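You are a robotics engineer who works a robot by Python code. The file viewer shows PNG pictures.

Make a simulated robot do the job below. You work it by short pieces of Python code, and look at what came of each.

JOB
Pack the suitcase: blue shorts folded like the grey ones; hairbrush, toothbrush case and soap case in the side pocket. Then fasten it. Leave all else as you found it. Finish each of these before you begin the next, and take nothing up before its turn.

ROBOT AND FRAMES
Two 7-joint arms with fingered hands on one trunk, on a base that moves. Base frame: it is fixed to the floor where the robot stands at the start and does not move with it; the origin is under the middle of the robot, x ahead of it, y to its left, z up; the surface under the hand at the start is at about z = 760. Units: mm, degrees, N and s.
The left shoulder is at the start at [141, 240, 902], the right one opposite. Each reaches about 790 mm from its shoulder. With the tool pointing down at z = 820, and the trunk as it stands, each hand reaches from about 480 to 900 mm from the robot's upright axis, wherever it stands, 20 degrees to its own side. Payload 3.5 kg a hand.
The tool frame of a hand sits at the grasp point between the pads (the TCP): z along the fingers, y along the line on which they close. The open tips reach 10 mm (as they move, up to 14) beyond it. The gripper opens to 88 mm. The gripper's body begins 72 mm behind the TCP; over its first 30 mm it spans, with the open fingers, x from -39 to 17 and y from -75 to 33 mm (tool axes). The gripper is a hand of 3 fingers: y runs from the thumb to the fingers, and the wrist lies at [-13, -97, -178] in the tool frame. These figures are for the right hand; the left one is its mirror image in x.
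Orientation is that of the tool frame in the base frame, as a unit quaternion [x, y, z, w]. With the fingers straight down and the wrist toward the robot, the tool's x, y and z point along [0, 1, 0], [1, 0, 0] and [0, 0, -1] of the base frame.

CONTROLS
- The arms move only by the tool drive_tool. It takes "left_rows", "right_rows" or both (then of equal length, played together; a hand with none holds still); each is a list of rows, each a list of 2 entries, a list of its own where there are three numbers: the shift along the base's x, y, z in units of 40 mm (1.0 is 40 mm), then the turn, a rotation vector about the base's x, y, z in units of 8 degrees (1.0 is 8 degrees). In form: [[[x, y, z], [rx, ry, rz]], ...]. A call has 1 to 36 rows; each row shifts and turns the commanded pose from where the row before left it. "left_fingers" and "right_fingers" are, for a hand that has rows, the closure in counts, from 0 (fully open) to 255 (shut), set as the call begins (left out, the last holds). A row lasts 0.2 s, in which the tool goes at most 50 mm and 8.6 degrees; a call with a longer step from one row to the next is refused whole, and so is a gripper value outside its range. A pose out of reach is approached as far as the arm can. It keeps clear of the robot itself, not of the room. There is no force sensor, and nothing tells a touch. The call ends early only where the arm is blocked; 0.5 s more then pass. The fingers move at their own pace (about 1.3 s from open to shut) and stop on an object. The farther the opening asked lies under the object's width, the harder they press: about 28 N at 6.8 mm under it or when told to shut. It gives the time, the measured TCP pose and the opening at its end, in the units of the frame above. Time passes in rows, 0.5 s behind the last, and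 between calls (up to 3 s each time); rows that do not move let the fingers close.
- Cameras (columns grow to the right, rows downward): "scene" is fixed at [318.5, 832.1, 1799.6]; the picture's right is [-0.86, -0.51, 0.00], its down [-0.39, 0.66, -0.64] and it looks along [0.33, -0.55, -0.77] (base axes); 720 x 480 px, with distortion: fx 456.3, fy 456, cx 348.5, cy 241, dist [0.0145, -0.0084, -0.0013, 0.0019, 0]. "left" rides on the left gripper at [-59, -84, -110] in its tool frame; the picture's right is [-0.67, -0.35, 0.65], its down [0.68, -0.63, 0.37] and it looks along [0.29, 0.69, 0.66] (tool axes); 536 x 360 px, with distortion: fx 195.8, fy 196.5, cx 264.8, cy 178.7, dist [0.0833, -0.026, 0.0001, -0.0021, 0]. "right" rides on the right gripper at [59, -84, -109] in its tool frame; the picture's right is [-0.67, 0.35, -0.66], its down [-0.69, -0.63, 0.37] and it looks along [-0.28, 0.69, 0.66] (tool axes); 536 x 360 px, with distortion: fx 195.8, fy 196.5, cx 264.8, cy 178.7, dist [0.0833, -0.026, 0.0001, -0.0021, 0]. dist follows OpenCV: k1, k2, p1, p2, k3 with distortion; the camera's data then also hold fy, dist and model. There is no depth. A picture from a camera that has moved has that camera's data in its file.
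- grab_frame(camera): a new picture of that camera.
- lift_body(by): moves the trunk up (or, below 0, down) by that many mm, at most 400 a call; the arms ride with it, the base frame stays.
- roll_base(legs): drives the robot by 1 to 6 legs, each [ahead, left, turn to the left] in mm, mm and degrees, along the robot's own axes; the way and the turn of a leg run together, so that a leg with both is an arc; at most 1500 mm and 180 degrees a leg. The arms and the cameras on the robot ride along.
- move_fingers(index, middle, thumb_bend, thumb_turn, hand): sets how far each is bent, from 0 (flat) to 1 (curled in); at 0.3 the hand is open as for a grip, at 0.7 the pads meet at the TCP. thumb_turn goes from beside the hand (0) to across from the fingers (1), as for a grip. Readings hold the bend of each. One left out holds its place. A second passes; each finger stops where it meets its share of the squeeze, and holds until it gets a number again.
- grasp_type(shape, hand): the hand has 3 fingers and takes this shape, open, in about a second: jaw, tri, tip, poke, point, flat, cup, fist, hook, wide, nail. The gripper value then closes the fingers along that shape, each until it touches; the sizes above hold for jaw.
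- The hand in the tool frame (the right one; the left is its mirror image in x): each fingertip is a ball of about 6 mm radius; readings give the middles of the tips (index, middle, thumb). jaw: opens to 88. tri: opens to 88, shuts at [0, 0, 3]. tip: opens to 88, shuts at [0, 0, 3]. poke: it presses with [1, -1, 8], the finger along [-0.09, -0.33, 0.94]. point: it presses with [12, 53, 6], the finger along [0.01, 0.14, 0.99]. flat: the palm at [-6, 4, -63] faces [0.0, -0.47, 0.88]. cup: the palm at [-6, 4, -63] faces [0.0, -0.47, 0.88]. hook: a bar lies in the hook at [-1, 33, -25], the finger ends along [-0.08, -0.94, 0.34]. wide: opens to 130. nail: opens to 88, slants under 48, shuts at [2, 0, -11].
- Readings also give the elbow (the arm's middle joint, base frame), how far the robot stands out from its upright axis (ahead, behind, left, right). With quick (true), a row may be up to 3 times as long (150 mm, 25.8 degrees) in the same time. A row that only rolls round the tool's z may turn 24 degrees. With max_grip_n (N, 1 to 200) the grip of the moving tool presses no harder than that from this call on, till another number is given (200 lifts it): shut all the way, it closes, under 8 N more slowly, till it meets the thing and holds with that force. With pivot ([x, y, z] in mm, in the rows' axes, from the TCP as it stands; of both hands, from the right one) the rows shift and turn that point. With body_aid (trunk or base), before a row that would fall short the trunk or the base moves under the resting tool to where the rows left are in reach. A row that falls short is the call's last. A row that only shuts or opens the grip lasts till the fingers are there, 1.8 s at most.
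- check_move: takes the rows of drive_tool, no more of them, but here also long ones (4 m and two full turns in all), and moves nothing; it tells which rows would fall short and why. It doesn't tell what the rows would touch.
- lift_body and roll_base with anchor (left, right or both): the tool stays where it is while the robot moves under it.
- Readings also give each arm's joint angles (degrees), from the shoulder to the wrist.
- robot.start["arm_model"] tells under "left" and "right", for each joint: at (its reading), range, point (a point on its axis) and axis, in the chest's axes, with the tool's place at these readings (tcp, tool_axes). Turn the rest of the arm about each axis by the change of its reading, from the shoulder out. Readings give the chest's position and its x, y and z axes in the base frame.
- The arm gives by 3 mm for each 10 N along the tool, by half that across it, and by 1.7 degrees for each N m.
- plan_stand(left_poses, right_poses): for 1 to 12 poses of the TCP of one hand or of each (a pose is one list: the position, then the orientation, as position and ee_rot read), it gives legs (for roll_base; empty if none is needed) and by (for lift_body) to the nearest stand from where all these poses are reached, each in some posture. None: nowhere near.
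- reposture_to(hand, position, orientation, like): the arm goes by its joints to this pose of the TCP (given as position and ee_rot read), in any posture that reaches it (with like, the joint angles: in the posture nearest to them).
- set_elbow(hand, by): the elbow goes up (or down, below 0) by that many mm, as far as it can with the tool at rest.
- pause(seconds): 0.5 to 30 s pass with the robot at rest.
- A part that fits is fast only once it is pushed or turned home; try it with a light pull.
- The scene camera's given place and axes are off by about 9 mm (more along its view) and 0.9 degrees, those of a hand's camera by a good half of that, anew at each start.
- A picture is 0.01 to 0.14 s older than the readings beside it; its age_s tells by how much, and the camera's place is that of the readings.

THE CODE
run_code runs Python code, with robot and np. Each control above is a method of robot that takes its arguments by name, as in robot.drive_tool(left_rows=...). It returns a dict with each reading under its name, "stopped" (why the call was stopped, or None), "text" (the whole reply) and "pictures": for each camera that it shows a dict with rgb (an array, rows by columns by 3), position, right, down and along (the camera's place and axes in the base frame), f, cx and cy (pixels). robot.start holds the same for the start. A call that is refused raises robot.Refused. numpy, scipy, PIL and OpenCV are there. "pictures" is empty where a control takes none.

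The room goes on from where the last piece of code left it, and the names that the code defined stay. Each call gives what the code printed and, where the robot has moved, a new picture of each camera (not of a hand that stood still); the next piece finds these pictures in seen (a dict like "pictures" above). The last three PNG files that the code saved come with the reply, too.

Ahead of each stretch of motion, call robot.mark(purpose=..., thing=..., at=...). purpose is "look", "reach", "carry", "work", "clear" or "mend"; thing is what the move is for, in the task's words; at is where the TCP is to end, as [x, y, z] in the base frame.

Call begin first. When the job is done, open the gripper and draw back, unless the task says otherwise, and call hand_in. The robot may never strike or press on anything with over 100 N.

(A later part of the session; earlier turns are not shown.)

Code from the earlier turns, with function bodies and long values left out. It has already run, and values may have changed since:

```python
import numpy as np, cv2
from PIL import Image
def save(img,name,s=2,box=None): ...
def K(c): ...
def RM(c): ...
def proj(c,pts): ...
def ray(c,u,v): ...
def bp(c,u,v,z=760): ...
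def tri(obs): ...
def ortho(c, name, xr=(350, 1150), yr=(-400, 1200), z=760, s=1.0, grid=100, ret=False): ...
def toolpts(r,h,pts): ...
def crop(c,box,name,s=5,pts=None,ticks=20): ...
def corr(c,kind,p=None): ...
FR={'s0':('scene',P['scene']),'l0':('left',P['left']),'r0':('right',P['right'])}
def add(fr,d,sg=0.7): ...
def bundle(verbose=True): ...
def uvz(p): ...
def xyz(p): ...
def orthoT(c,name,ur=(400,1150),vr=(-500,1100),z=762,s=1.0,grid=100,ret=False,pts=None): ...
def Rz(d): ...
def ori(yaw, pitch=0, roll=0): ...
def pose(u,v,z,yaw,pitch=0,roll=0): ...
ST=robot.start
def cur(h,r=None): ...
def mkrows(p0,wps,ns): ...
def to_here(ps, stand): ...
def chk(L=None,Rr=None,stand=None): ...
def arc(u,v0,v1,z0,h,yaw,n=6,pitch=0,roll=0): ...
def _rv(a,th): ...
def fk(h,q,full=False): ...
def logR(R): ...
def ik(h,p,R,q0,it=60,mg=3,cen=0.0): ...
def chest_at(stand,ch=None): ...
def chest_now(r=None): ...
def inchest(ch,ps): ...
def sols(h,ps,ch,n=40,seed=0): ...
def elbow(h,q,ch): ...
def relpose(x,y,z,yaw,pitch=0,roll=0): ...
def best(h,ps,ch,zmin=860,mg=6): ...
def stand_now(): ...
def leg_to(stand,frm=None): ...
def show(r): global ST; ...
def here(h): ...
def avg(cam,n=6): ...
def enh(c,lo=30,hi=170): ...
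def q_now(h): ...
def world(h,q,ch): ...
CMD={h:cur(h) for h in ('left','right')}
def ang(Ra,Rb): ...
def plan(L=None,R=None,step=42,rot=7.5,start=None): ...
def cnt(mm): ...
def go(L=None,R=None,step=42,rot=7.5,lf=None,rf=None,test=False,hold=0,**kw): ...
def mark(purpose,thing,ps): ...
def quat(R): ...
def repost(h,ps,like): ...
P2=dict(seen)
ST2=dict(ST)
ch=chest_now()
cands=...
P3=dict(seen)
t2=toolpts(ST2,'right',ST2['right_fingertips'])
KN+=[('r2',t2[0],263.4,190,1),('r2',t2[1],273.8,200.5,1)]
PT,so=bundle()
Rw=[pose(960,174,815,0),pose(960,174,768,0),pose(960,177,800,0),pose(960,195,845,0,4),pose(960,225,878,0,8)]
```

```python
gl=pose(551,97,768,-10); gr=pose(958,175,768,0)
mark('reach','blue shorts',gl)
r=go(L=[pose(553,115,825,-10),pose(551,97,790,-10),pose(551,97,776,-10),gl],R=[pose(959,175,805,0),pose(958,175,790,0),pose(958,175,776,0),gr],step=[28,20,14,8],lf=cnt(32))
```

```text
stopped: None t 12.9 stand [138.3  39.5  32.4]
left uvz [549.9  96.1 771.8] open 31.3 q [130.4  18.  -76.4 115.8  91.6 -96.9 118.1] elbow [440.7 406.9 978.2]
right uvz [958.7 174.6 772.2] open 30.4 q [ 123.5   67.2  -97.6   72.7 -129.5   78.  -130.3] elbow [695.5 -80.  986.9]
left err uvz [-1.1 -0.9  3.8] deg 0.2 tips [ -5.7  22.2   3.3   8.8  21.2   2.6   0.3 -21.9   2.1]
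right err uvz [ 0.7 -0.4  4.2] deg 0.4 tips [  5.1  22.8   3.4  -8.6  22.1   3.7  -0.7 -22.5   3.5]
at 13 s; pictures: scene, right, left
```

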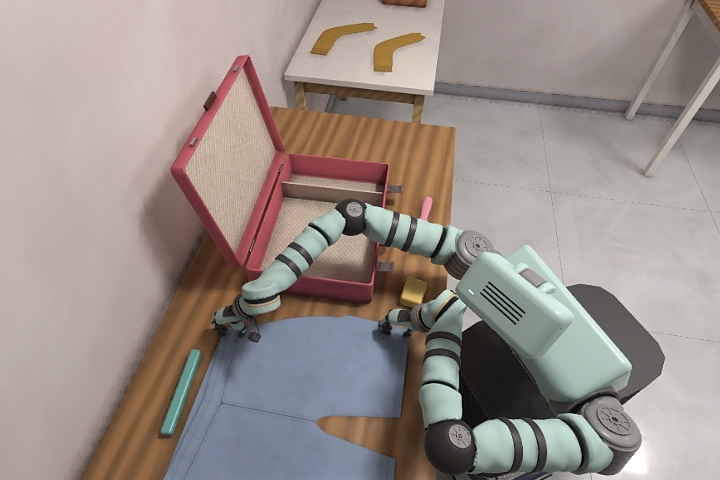

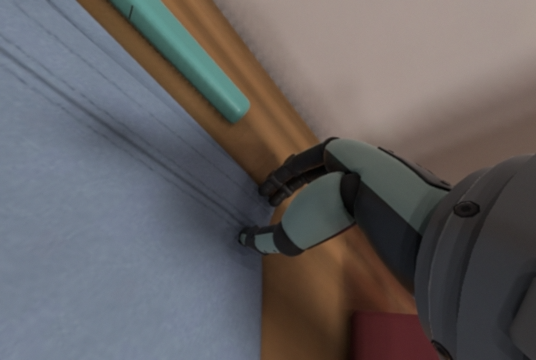

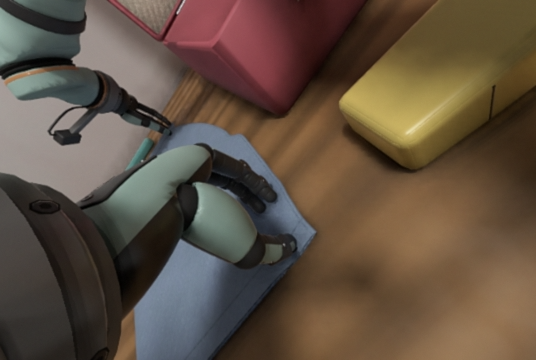

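```python
Z=[[0,0,0],[0,0,0]]
def fingers(lf=None,rf=None,n=1,**kw):
    if lf is not None: kw.update(left_rows=[Z]*n,left_fingers=lf)
    if rf is not None: kw.update(right_rows=[Z]*n,right_fingers=rf)
    r=robot.drive_tool(**kw); show(r)
    for h in ('left','right'): print(h,'tips',np.array(ST[h+'_fingertips']).ravel(),'bend',ST[h+'_bend'])
    return r
def handcrops(r,name='a.png',s=4):
    ims=[]
    for h,box in (('left',(200,130,380,300)),('right',(156,130,336,300))):
        if h in r['pictures']:
            im=Image.fromarray(r['pictures'][h]['rgb']).crop(box); ims.append(np.array(im.resize((im.width*s,im.height*s),Image.BICUBIC)))
    a=np.hstack(ims); a=(255*(a/255.)**.7).astype(np.uint8); Image.fromarray(a).save(name)
r=fingers(255,255); handcrops(r)
```

```text
stopped: None t 13.9 stand [138.3  39.5  32.4]
left uvz [549.9  96.5 772. ] open 22.9 q [130.4  18.2 -76.3 115.9  91.6 -96.8 118. ] elbow [440.7 406.9 978.2]
right uvz [958.8 174.6 772.4] open 19.4 q [ 123.5   67.2  -97.5   72.6 -129.4   78.  -130.5] elbow [699.7 -76.3 984.7]
left tips [ -4.5  16.2   3.2   8.7  16.5   2.7  -0.3 -18.    2.3] bend [0.61, 0.61, 0.59, 1.0]
right tips [  4.5  14.4   3.6  -9.1  15.2   3.    0.2 -18.8   3.3] bend [0.61, 0.62, 0.61, 1.0]
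Traceback (most recent call last):
  File "code22", line 15, in <module>
    r=fingers(255,255); handcrops(r)
                        ~~~~~~~~~^^^
  File "code22", line 14, in handcrops
    a=np.hstack(ims); a=(255*(a/255.)**.7).astype(np.uint8); Image.fromarray(a).save(name)
ValueError: need at least one array to concatenate
at 14 s; pictures: scene, right, left
```

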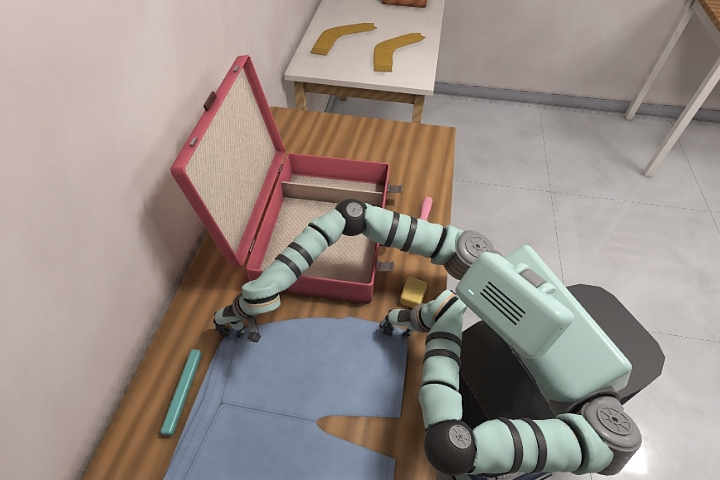

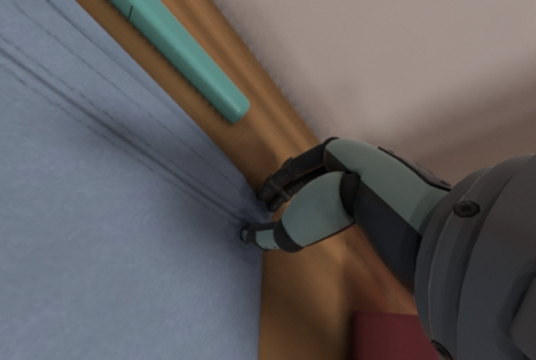

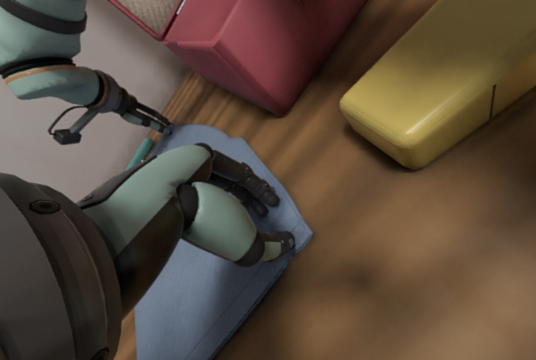

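```python
def handcrops(name='a.png',s=4,pics=None):
    ims=[]
    for h,box in (('left',(200,130,380,300)),('right',(156,130,336,300))):
        c=avg(h,3) if pics is None else pics[h]
        im=Image.fromarray(c['rgb']).crop(box); ims.append(np.array(im.resize((im.width*s,im.height*s),Image.BICUBIC)))
    a=np.hstack(ims); a=(255*(a/255.)**.7).astype(np.uint8); Image.fromarray(a).save(name)
g=robot.grab_frame(camera='left'); print(g['text'])
handcrops()
```

```text
taken
at 16 s; pictures: a.png
```

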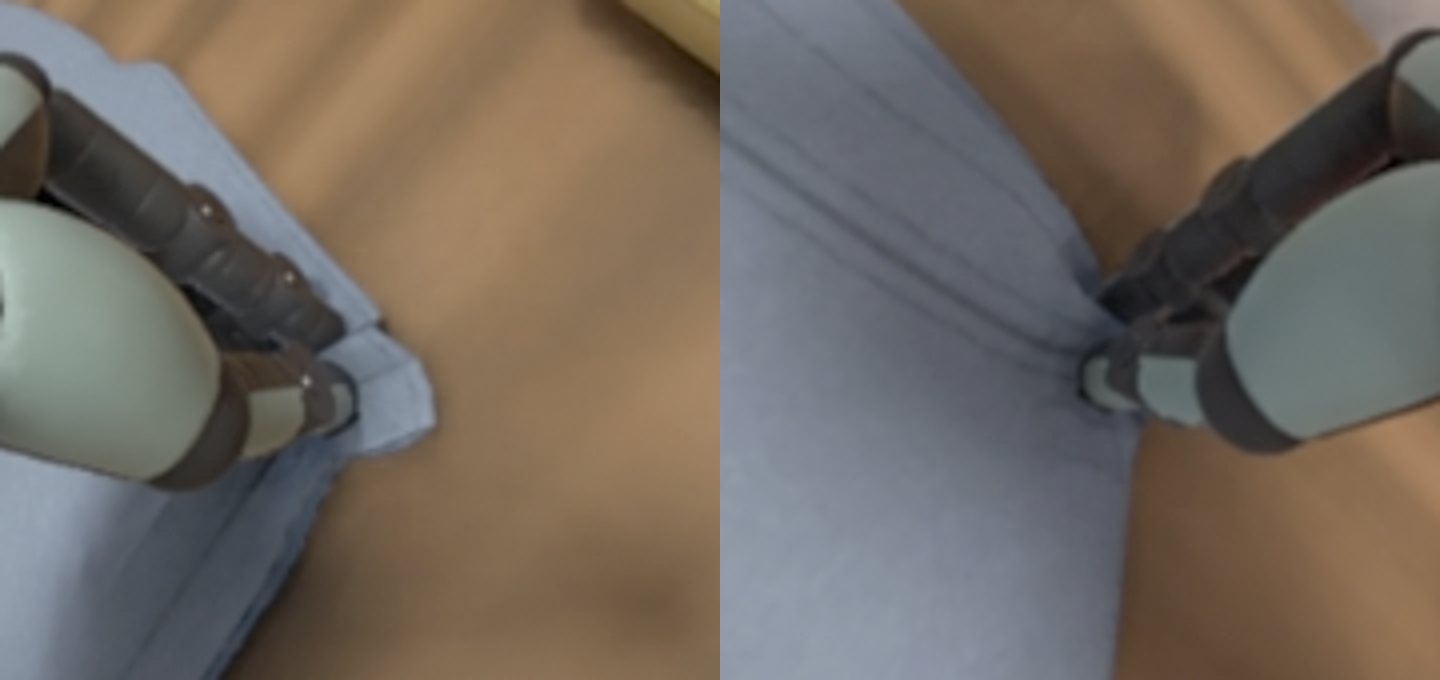

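```python
mark('work','blue shorts',pose(552,225,975,-10,-12,-45))
r=go(L=[pose(551,98,785,-10,0,-2),pose(551,104,815,-10,-3,-10),pose(551,120,858,-10,-6,-19)],R=[pose(958,176,782,0),pose(958,180,802,0,1),pose(958,190,828,0,3)],step=[10,16,22])
handcrops()
```

```text
stopped: None t 17.5 stand [138.3  39.5  32.4]
left uvz [550.9 120.2 858.6] open 0.0 q [126.8  30.9 -61.9 114.5 106.5 -87.7 106.7] elbow [413.1 474.1 985.8]
right uvz [960.3 188.  830.7] open 0.0 q [ 130.2   65.9  -98.1   70.5 -130.    83.2 -134.4] elbow [ 690.4  -66.8 1014.3]
left err uvz [-0.1  0.2  0.6] deg 0.1 tips [-5.4  3.5  4.4  8.7  2.5  2.5  0.2 -8.8  2.8]
right err uvz [ 2.3 -2.   2.7] deg 0.3 tips [  4.7   2.1   2.8 -10.4   0.8   2.9  -0.7  -9.8   3.5]
at 18 s; pictures: scene, right, left, a.png
```

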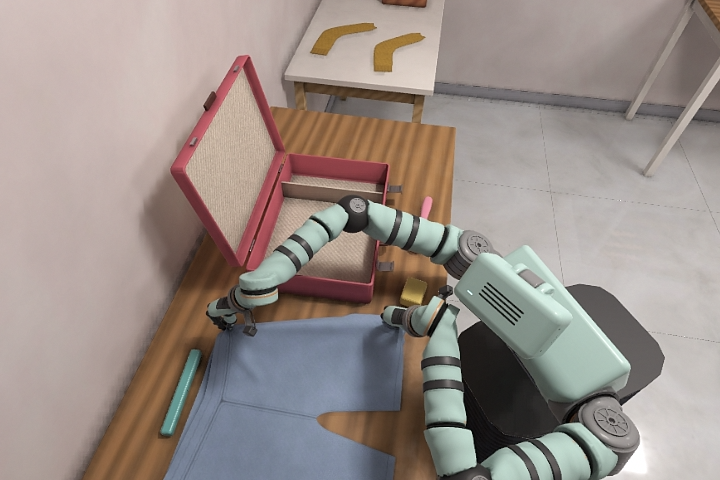

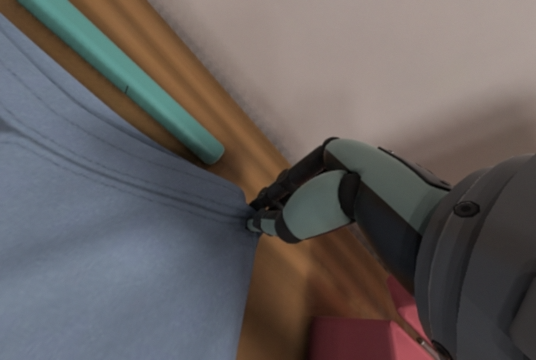

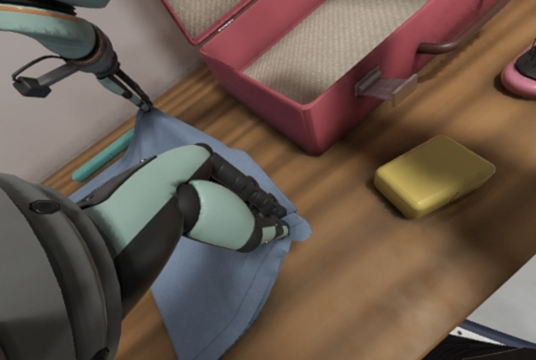

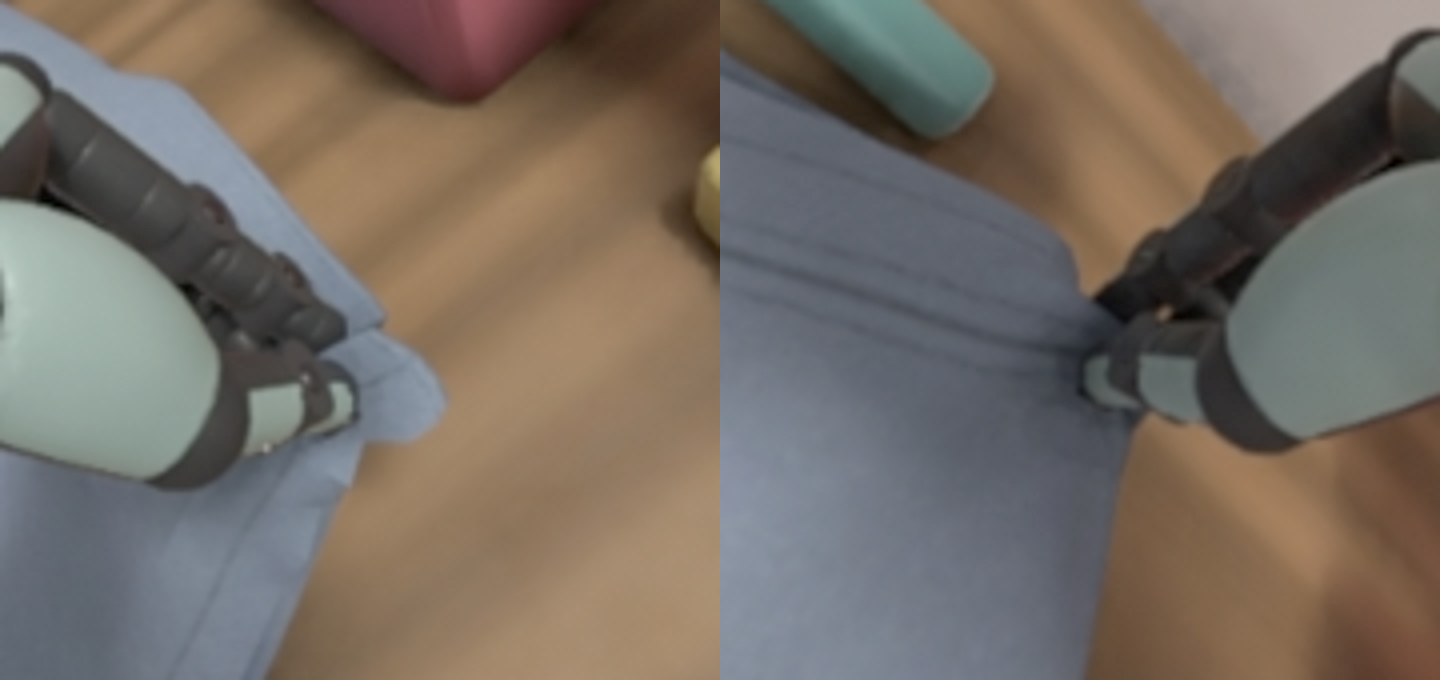

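```python
def sview(name='a.png',ur=(450,1100),vr=(0,650),z=762,s=1.6,grid=50,n=4):
    c=corr(avg('scene',n),'scene'); orthoT(c,name,ur=ur,vr=vr,z=z,s=s,grid=grid); return c
c=sview()
go(L=[pose(552,160,915,-10,-9,-32),pose(552,235,968,-10,-12,-45)],R=[pose(958,208,852,0,6),pose(958,237,876,0,11)],test=True)
go(L=[pose(552,160,915,-10,-9,-32),pose(552,235,968,-10,-12,-45)],R=[pose(958,208,852,0,10,-5),pose(958,237,876,5,20,-12)],test=True)
```

```text
rows [5, 5] every row is in reach

rows [5, 5] every row is in reach
at 18 s; pictures: scene, a.png
```

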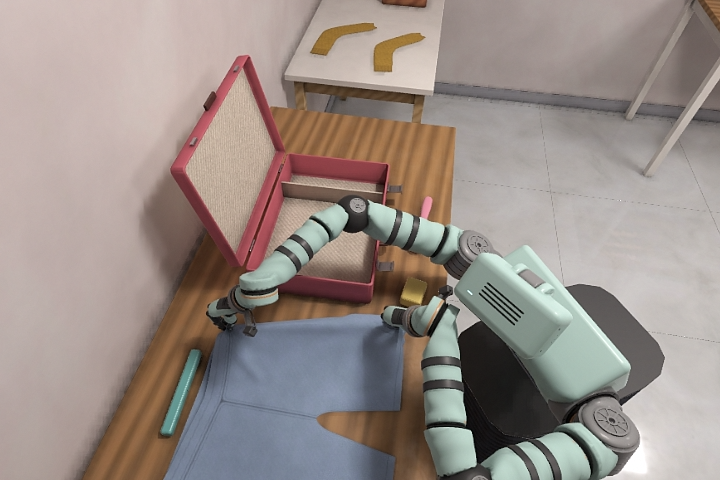

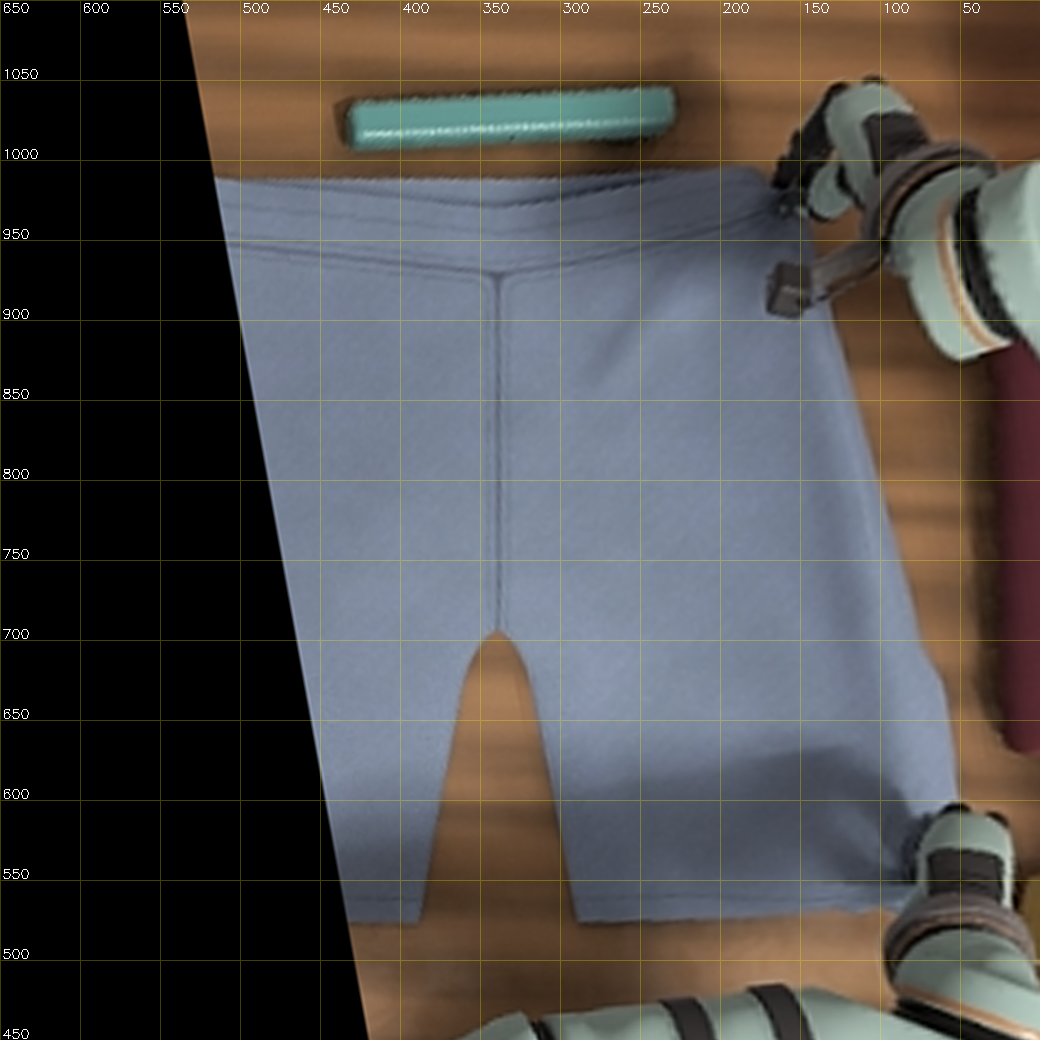

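```python
mark('work','blue shorts',pose(552,240,966,-10,-12,-45))
r=go(L=[pose(552,170,912,-10,-9,-32),pose(552,240,966,-10,-12,-45)],R=[pose(958,210,850,0,10,-5),pose(958,240,872,5,20,-12)],step=30)
s0=stand_now(); print(s0)
mark('work','blue shorts',pose(552,440,966,-10,-12,-45))
def roll(stand,**kw):
    r=robot.roll_base(legs=[leg_to(stand)],**kw); show(r)
    for h in ('left','right'): CMD[h]=cur(h)
    return r
r=roll(s0+[0,200,0])
```

```text
stopped: None t 19.8 stand [138.3  39.5  32.4]
left uvz [553.1 239.8 967.5] open 0.0 q [115.4  50.9 -43.  106.4 135.1 -85.3  89.8] elbow [335.2 565.4 962.9]
right uvz [957.9 237.8 876.4] open 0.0 q [ 137.5   55.6 -106.7   70.6 -146.2   88.2 -130.2] elbow [ 675.7  -13.6 1039. ]
left err uvz [ 1.1 -0.2  1.5] deg 0.2 tips [-5.4  3.5  4.4  8.9  3.   3.5  0.2 -8.8  2.8]
right err uvz [-0.1 -2.2  4.4] deg 0.2 tips [  4.7   2.1   2.8 -10.4   0.8   2.9  -0.7  -9.8   3.5]
[138.3  39.5  32.4]
stopped: None t 22.0 stand [131.2 240.4  32.4]
left uvz [551.4 439.5 968.5] open 0.0 q [115.6  50.9 -43.  106.4 135.2 -85.4  89.9] elbow [333.5 764.2 961.1]
right uvz [956.8 440.2 875.8] open 0.0 q [ 137.5   55.7 -106.9   70.8 -146.4   88.2 -130. ] elbow [ 677.4  188.8 1039. ]
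at 22 s; pictures: scene, right, left
```

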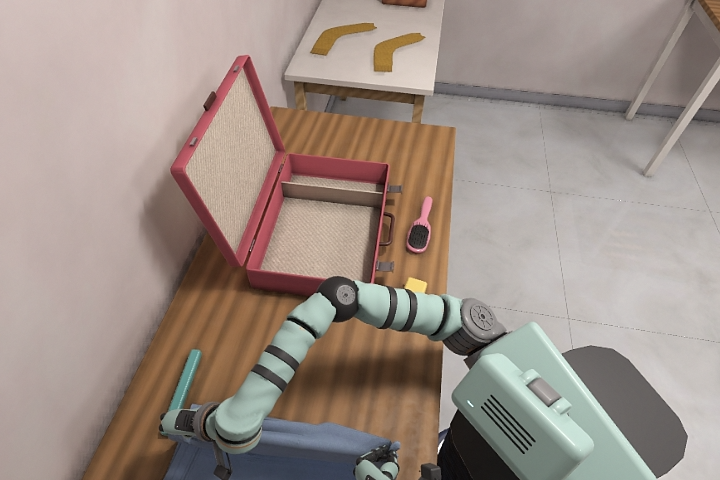

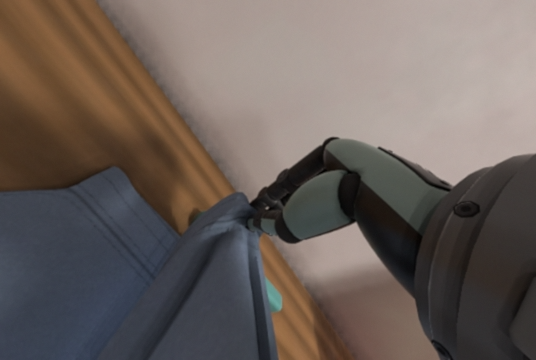

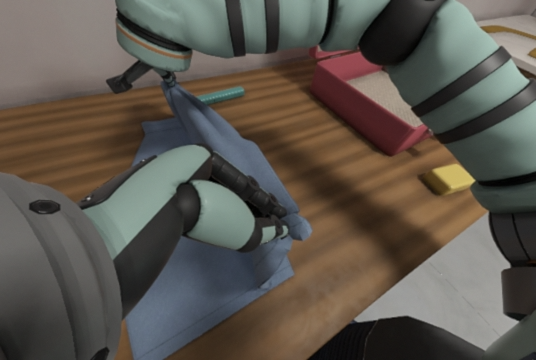

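```python
def gam(c,g=.7):
    d=dict(c); d['rgb']=(255*(c['rgb']/255.)**g).astype(np.uint8); return d
lc=gam(corr(avg('left',3),'left')); rc=gam(corr(avg('right',3),'right'))
a=orthoT(lc,None,ur=(450,1100),vr=(200,700),s=1.5,grid=50,ret=True)
b=orthoT(rc,None,ur=(450,1100),vr=(200,700),s=1.5,grid=50,ret=True)
Image.fromarray(np.hstack([a,b])).save('a.png')
crop(gam(avg('scene',4)),(150,390,450,480),'b.png',s=5)
crop(lc,(110,60,330,360),'c.png',s=4)
```

```text
at 22 s; pictures: a.png, b.png, c.png
```

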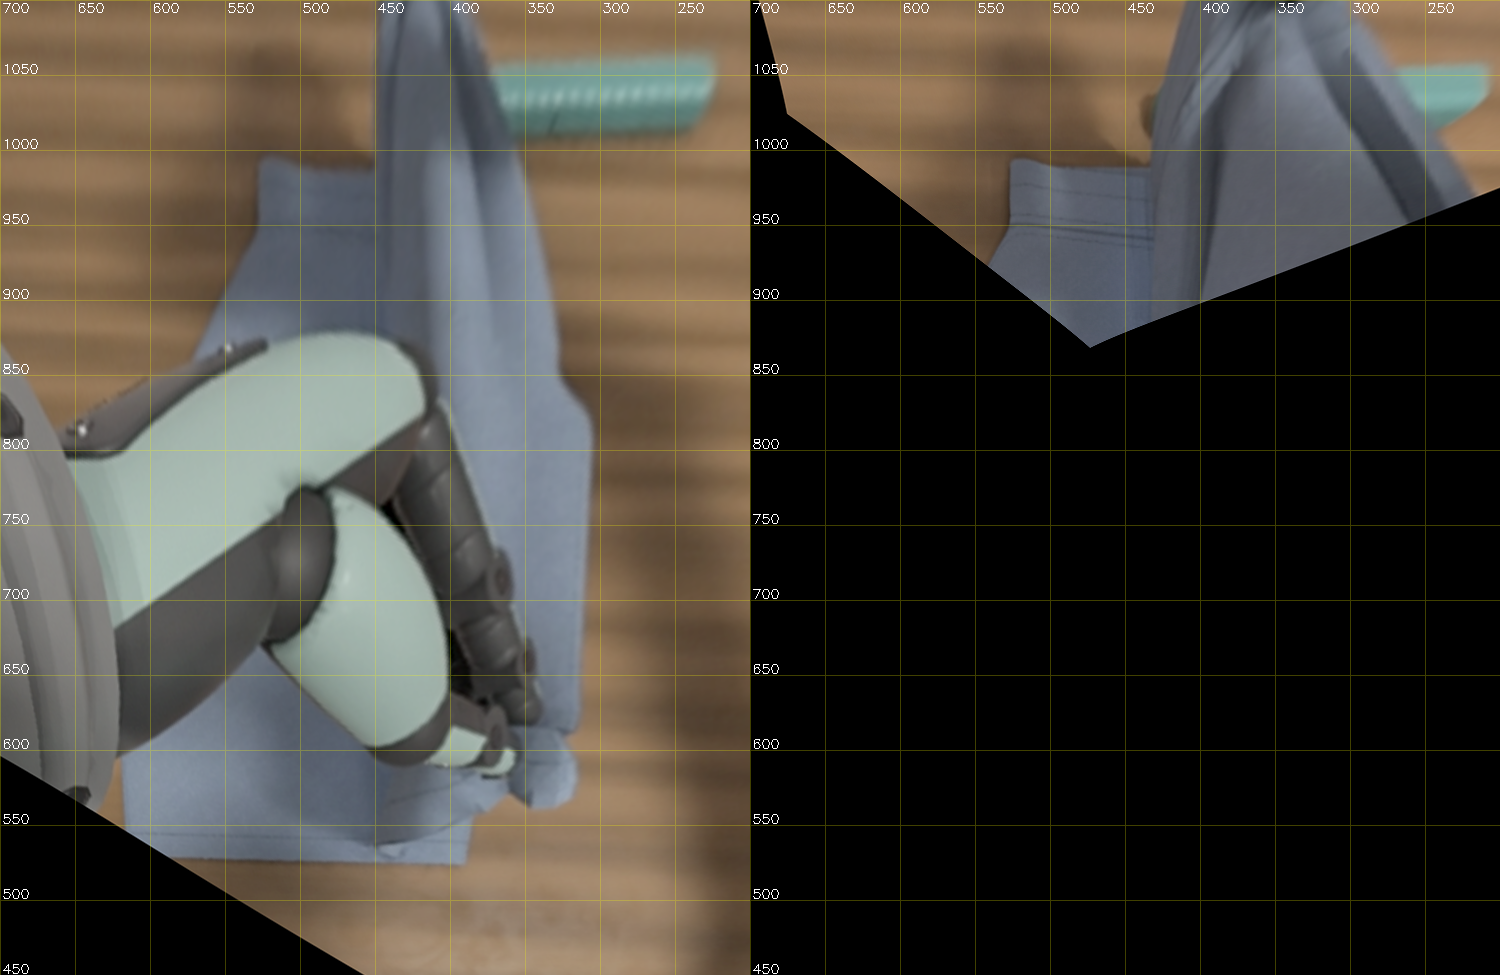

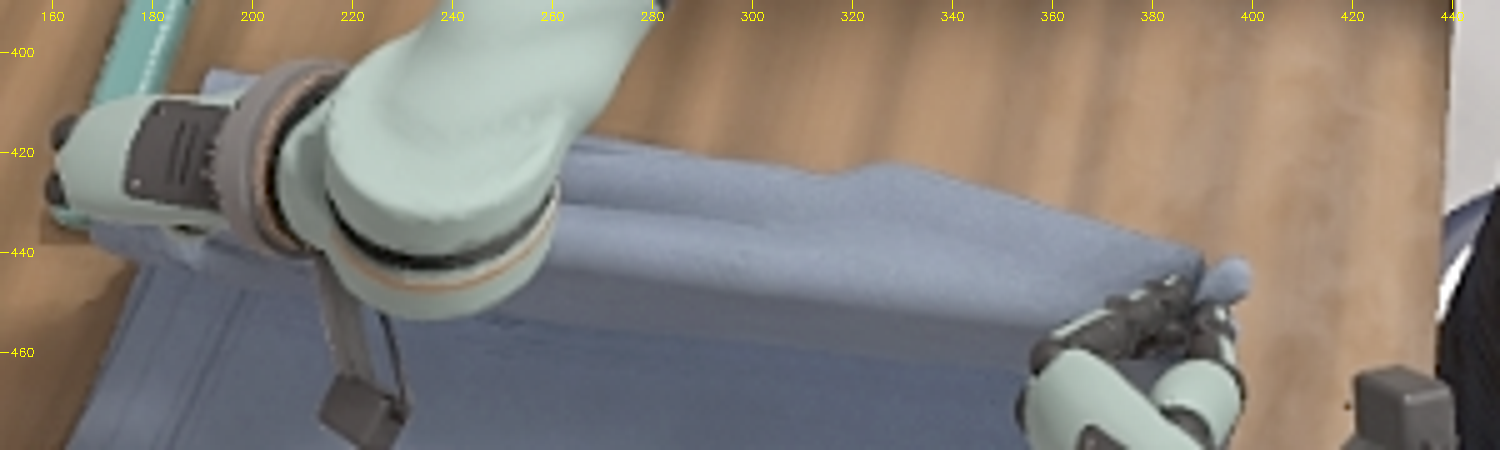

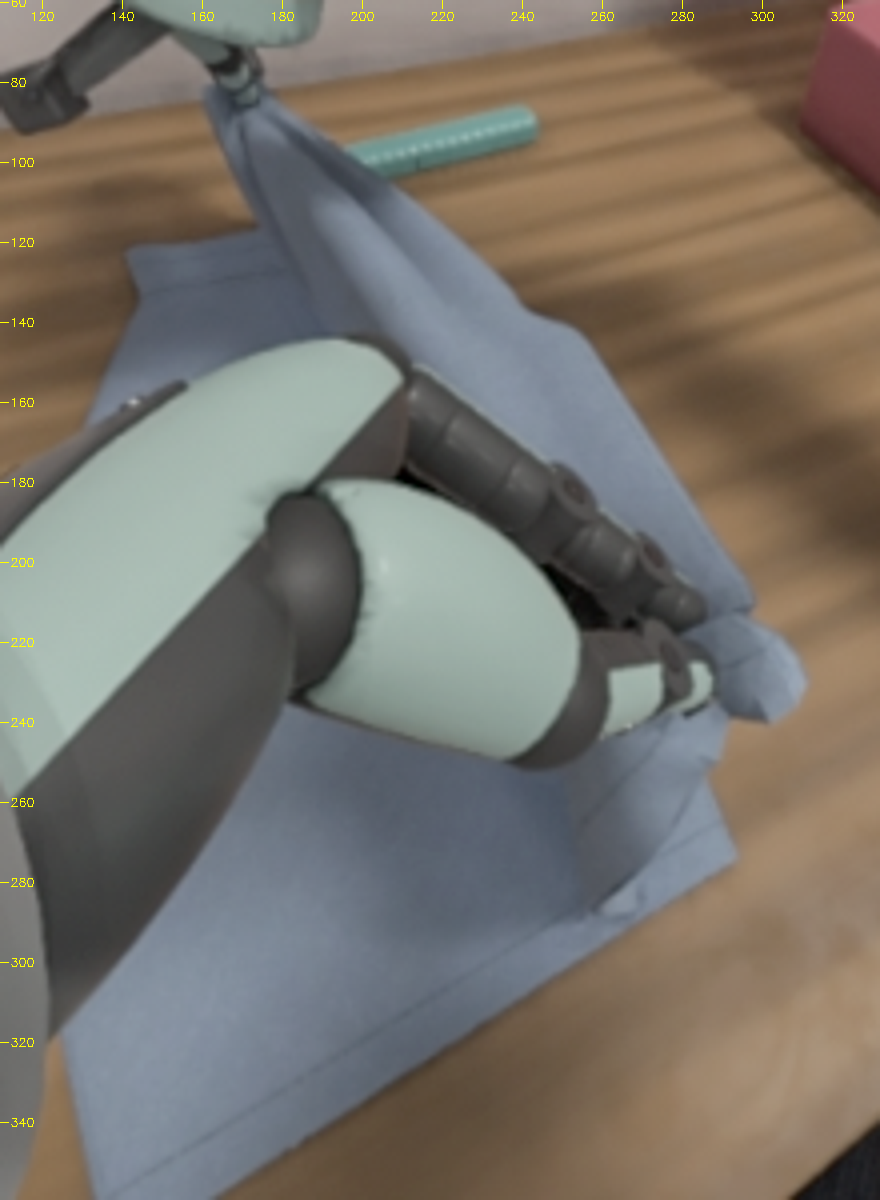

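```python
sc=corr(avg('scene',4),'scene')
print('bump',[ (uvz(a),b) for a,b in [tri([(sc,327,422),(lc,254,142)])]])
print('notch',[ (uvz(a),b) for a,b in [tri([(sc,316,424.5),(lc,240,137)])]])
print('hem flap',[ (uvz(a),b) for a,b in [tri([(sc,399.5,445),(lc,310.5,229)])]])
print('cam',uvz(lc['position']),uvz(rc['position']))
for z in (765,790,820): print(z,uvz(bp(lc,257,286,z)),uvz(bp(lc,268,288,z)))
crop(gam(rc,.8),(0,150,320,360),'a.png',s=4.5)
```

```text
bump [(array([663.6, 397.4, 933.6]), [0.3, 0.3])]
notch [(array([683.4, 405.7, 929.4]), [1.9, 1.9])]
hem flap [(array([529.7, 426.4, 978.1]), [0.1, 0.1])]
cam [ 505.2  490.6 1107.3] [833.8 509.9 936.7]
765 [538.  450.8 765. ] [527.5 437.4 765. ]
790 [535.6 453.7 790. ] [525.9 441.3 790. ]
820 [532.7 457.2 820. ] [523.9 446.  820. ]
at 22 s; pictures: a.png
```

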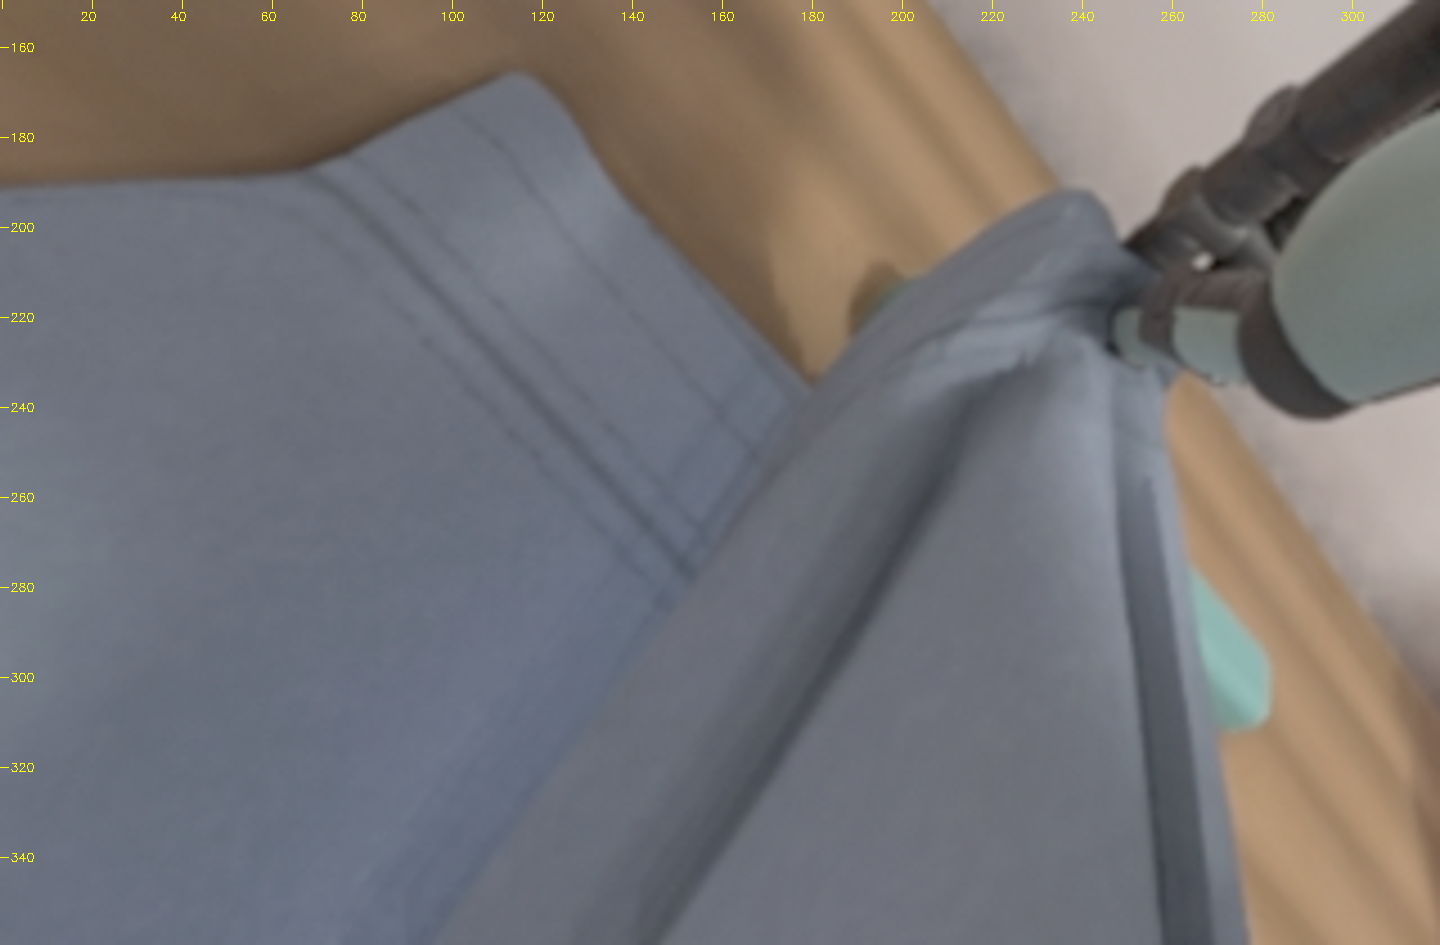

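```python
def track(h,poses,ch,q0=None,n=4):
    q=q_now(h) if q0 is None else np.array(q0,float); out=[]
    for ps in poses:
        q,ep,er=ik(h,*inchest(ch,ps),q,cen=.3); out.append(q)
        T,R,pts=world(h,q,ch); print('  ',h,uvz(ps[0]),'q',q,'err %.0f %.0f'%(ep,er),'elbow',uvz(pts[3]),'wrist',uvz(pts[5]))
    return out
Lw=[pose(551,430,990,-10,-12,-50),pose(550,392,992,-10,-15,-58),pose(550,398,972,-10,-15,-60),pose(551,500,880,-10,-12,-62)]
Rw=[pose(957,432,882,5,22,-16),pose(957,420,892,5,24,-22),pose(957,420,892,5,24,-22),pose(957,440,868,8,26,-22)]
go(L=Lw,R=Rw,test=True)
for v0 in (400,440):
    ch2=chest_at((135,v0,32.4)); print(v0)
    track('left',[Lw[-1],pose(553,597,790,-10,-10,-70)],ch2)
    track('right',[Rw[-1],pose(958,509,790,0,10,-45),pose(958,509,790,0,20,-55)],ch2)
```

```text
rows [8, 8] every row is in reach

400
   left [551. 500. 880.] q [100.   39.4 -48.8 119.  103.9 -60.7 101.4] err 0 0 elbow [367.2 904.2 862.1] wrist [500.7 674.3 970.9]
   left [553. 597. 790.] q [ 73.8  47.  -40.5 116.5 114.2 -56.1  69.8] err 0 0 elbow [270.7 934.5 767.4] wrist [497.  780.9 855. ]
   right [957. 440. 868.] q [ 146.3   79.4 -122.3   99.1 -161.    89.5 -125.6] err 0 0 elbow [ 669.3  221.  1050. ] wrist [789.5 471.9 978. ]
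   right [958. 509. 790.] q [ 134.7   41.8 -132.    57.6 -136.1  100.8 -148. ] err 0 0 elbow [ 673.9  412.7 1005.2] wrist [839.2 625.8 905.8]
   right [958. 509. 790.] q [ 132.5   33.7 -140.6   53.6 -141.6  107.4 -145.8] err 0 0 elbow [662.6 447.  984.6] wrist [828.5 647.4 862.5]
440
   left [551. 500. 880.] q [103.9  34.1 -52.7 118.2  97.1 -58.9 108.3] err 0 0 elbow [391.  920.4 871.3] wrist [500.7 674.3 970.9]
   left [553. 597. 790.] q [ 78.7  45.  -47.7 118.7 105.3 -49.4  76.5] err 0 0 elbow [293.4 968.2 777.7] wrist [497.  780.9 855. ]
   right [957. 440. 868.] q [ 152.7   85.3 -130.3  102.8 -161.    85.6 -124.5] err 0 0 elbow [ 655.8  229.  1053.5] wrist [789.5 471.9 978. ]
   right [958. 509. 790.] q [ 137.1   49.3 -133.    67.8 -139.4  100.2 -144.3] err 0 0 elbow [ 681.4  415.4 1021.7] wrist [839.2 625.8 905.8]
   right [958. 509. 790.] q [ 135.8   40.7 -142.    65.1 -144.4  106.8 -140.5] err 0 0 elbow [ 672.2  454.8 1007.6] wrist [828.5 647.4 862.5]
at 22 s; pictures: scene
```

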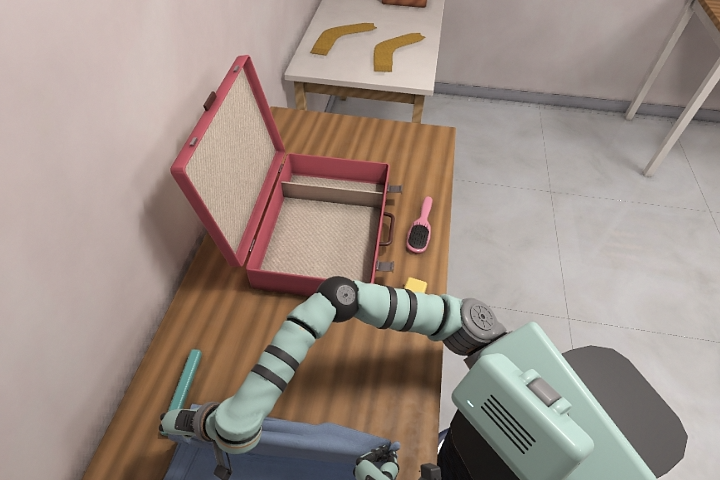

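```python
mark('work','blue shorts',Lw[-1])
r=go(L=Lw,R=Rw,step=[22,22,20,28])
def two(name='a.png',ur=(450,1100),vr=(200,700),s=1.5,z=762):
    global lc,rc
    lc=gam(corr(avg('left',3),'left')); rc=gam(corr(avg('right',3),'right'))
    a=orthoT(lc,None,ur=ur,vr=vr,s=s,z=z,grid=50,ret=True); b=orthoT(rc,None,ur=ur,vr=vr,s=s,z=z,grid=50,ret=True)
    Image.fromarray(np.hstack([a,b])).save(name)
two()
crop(gam(avg('scene',4)),(150,390,450,480),'b.png',s=5)
```

```text
stopped: None t 25.0 stand [131.3 240.3  32.4]
left uvz [550.8 500.5 878.7] open 0.0 q [ 87.8  56.5 -34.5 111.4 133.1 -72.4  74.5] elbow [271.3 801.3 850.4]
right uvz [956.8 438.2 869.3] open 0.0 q [ 141.1   50.8 -117.5   71.9 -150.2   90.6 -127.2] elbow [ 667.7  209.5 1045.9]
left err uvz [-0.2  0.5 -1.3] deg 0.3 tips [-5.4  3.5  4.4  8.9  3.   3.5  0.2 -8.8  2.8]
right err uvz [-0.2 -1.8  1.3] deg 0.2 tips [  4.7   2.1   2.8 -10.4   0.8   2.9  -0.2  -9.2   3.3]
at 27 s; pictures: scene, right, left, a.png, b.png
```

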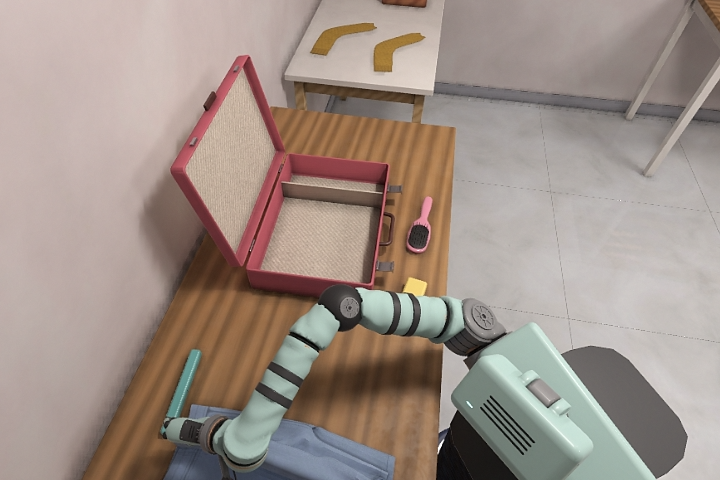

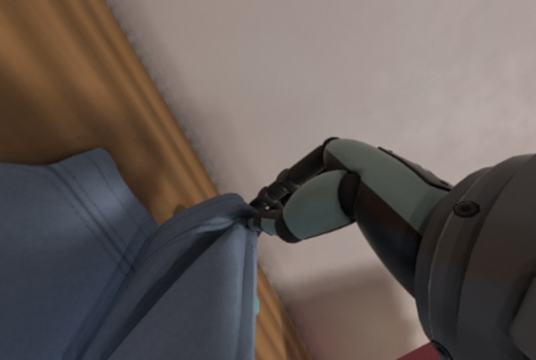

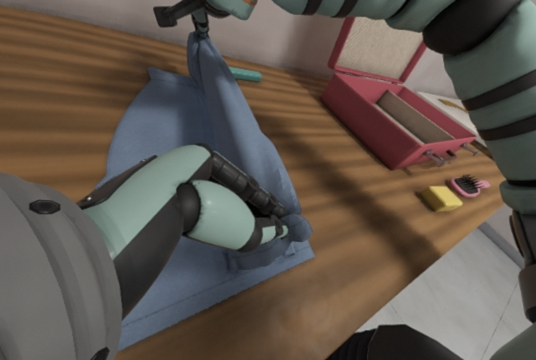

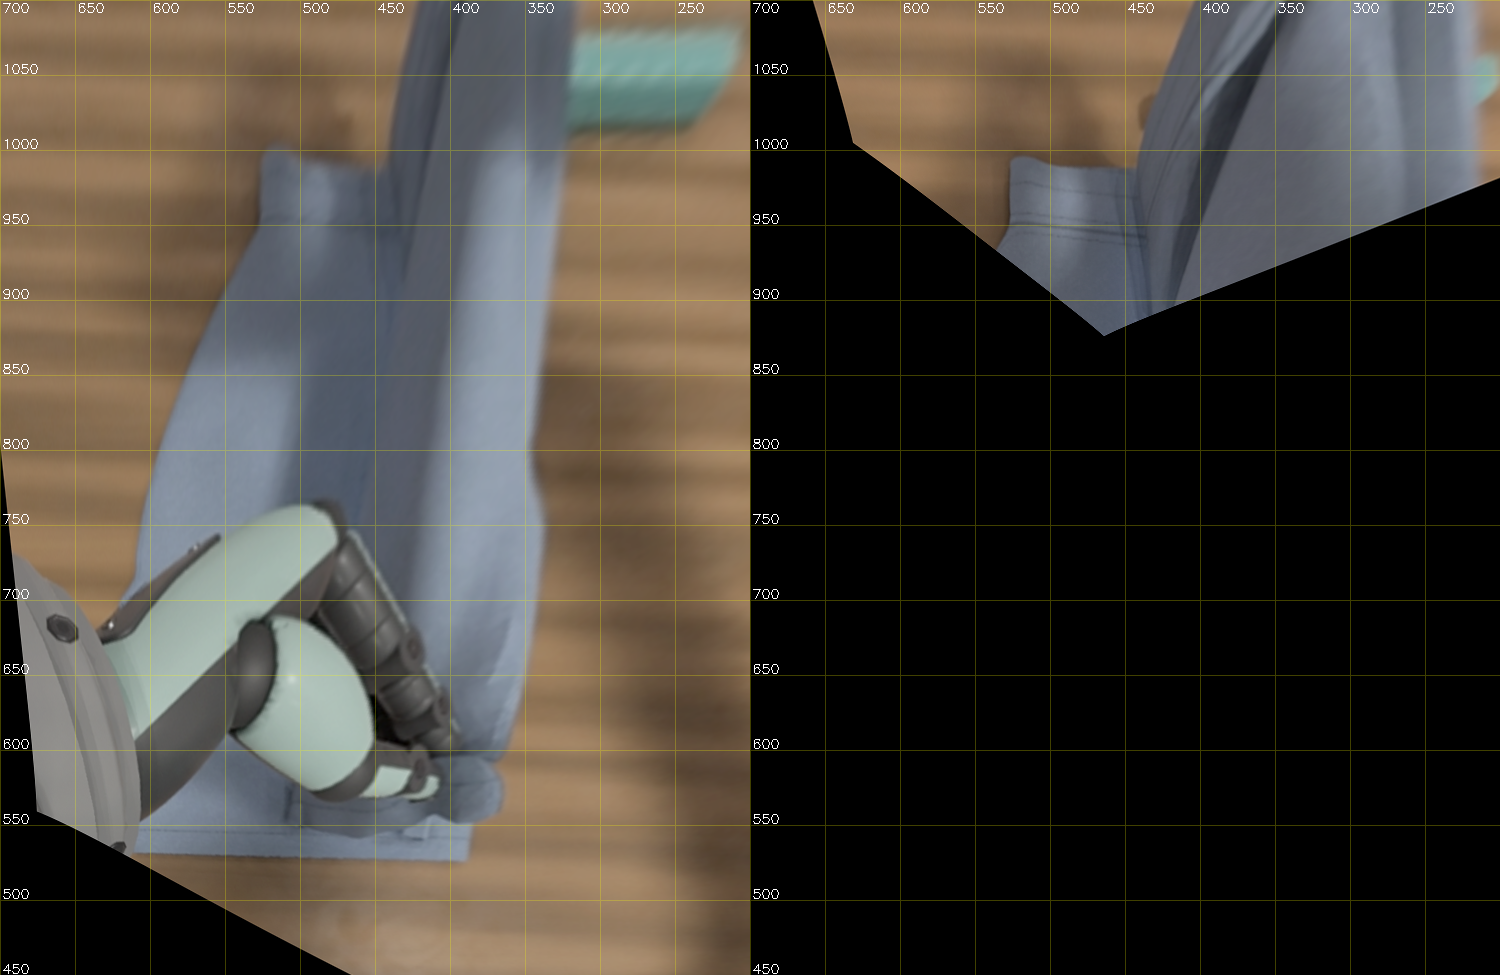

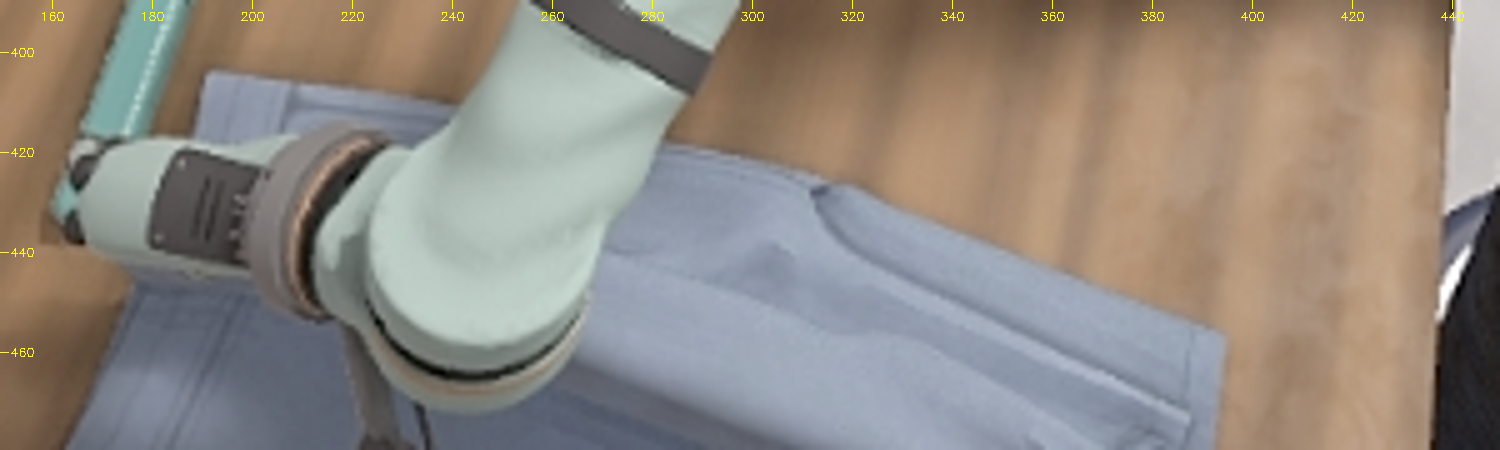

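```python
mark('work','blue shorts',CMD['left'])
r=roll((135,410,32.4),anchor='both')
crop(gam(avg('scene',4)),(150,390,450,480),'b.png',s=5)
```

```text
stopped: None t 31.0 stand [128.4 407.2  32.7]
left uvz [547.  500.8 878.3] open 0.0 q [100.7  37.9 -49.1 119.5 101.8 -61.3 104.1] elbow [369.5 909.  866.6]
right uvz [952.4 439.8 868.8] open 0.0 q [ 149.6   81.4 -125.5  100.9 -160.6   88.5 -125.3] elbow [ 658.3  219.9 1055.3]
at 31 s; pictures: scene, right, b.png
```

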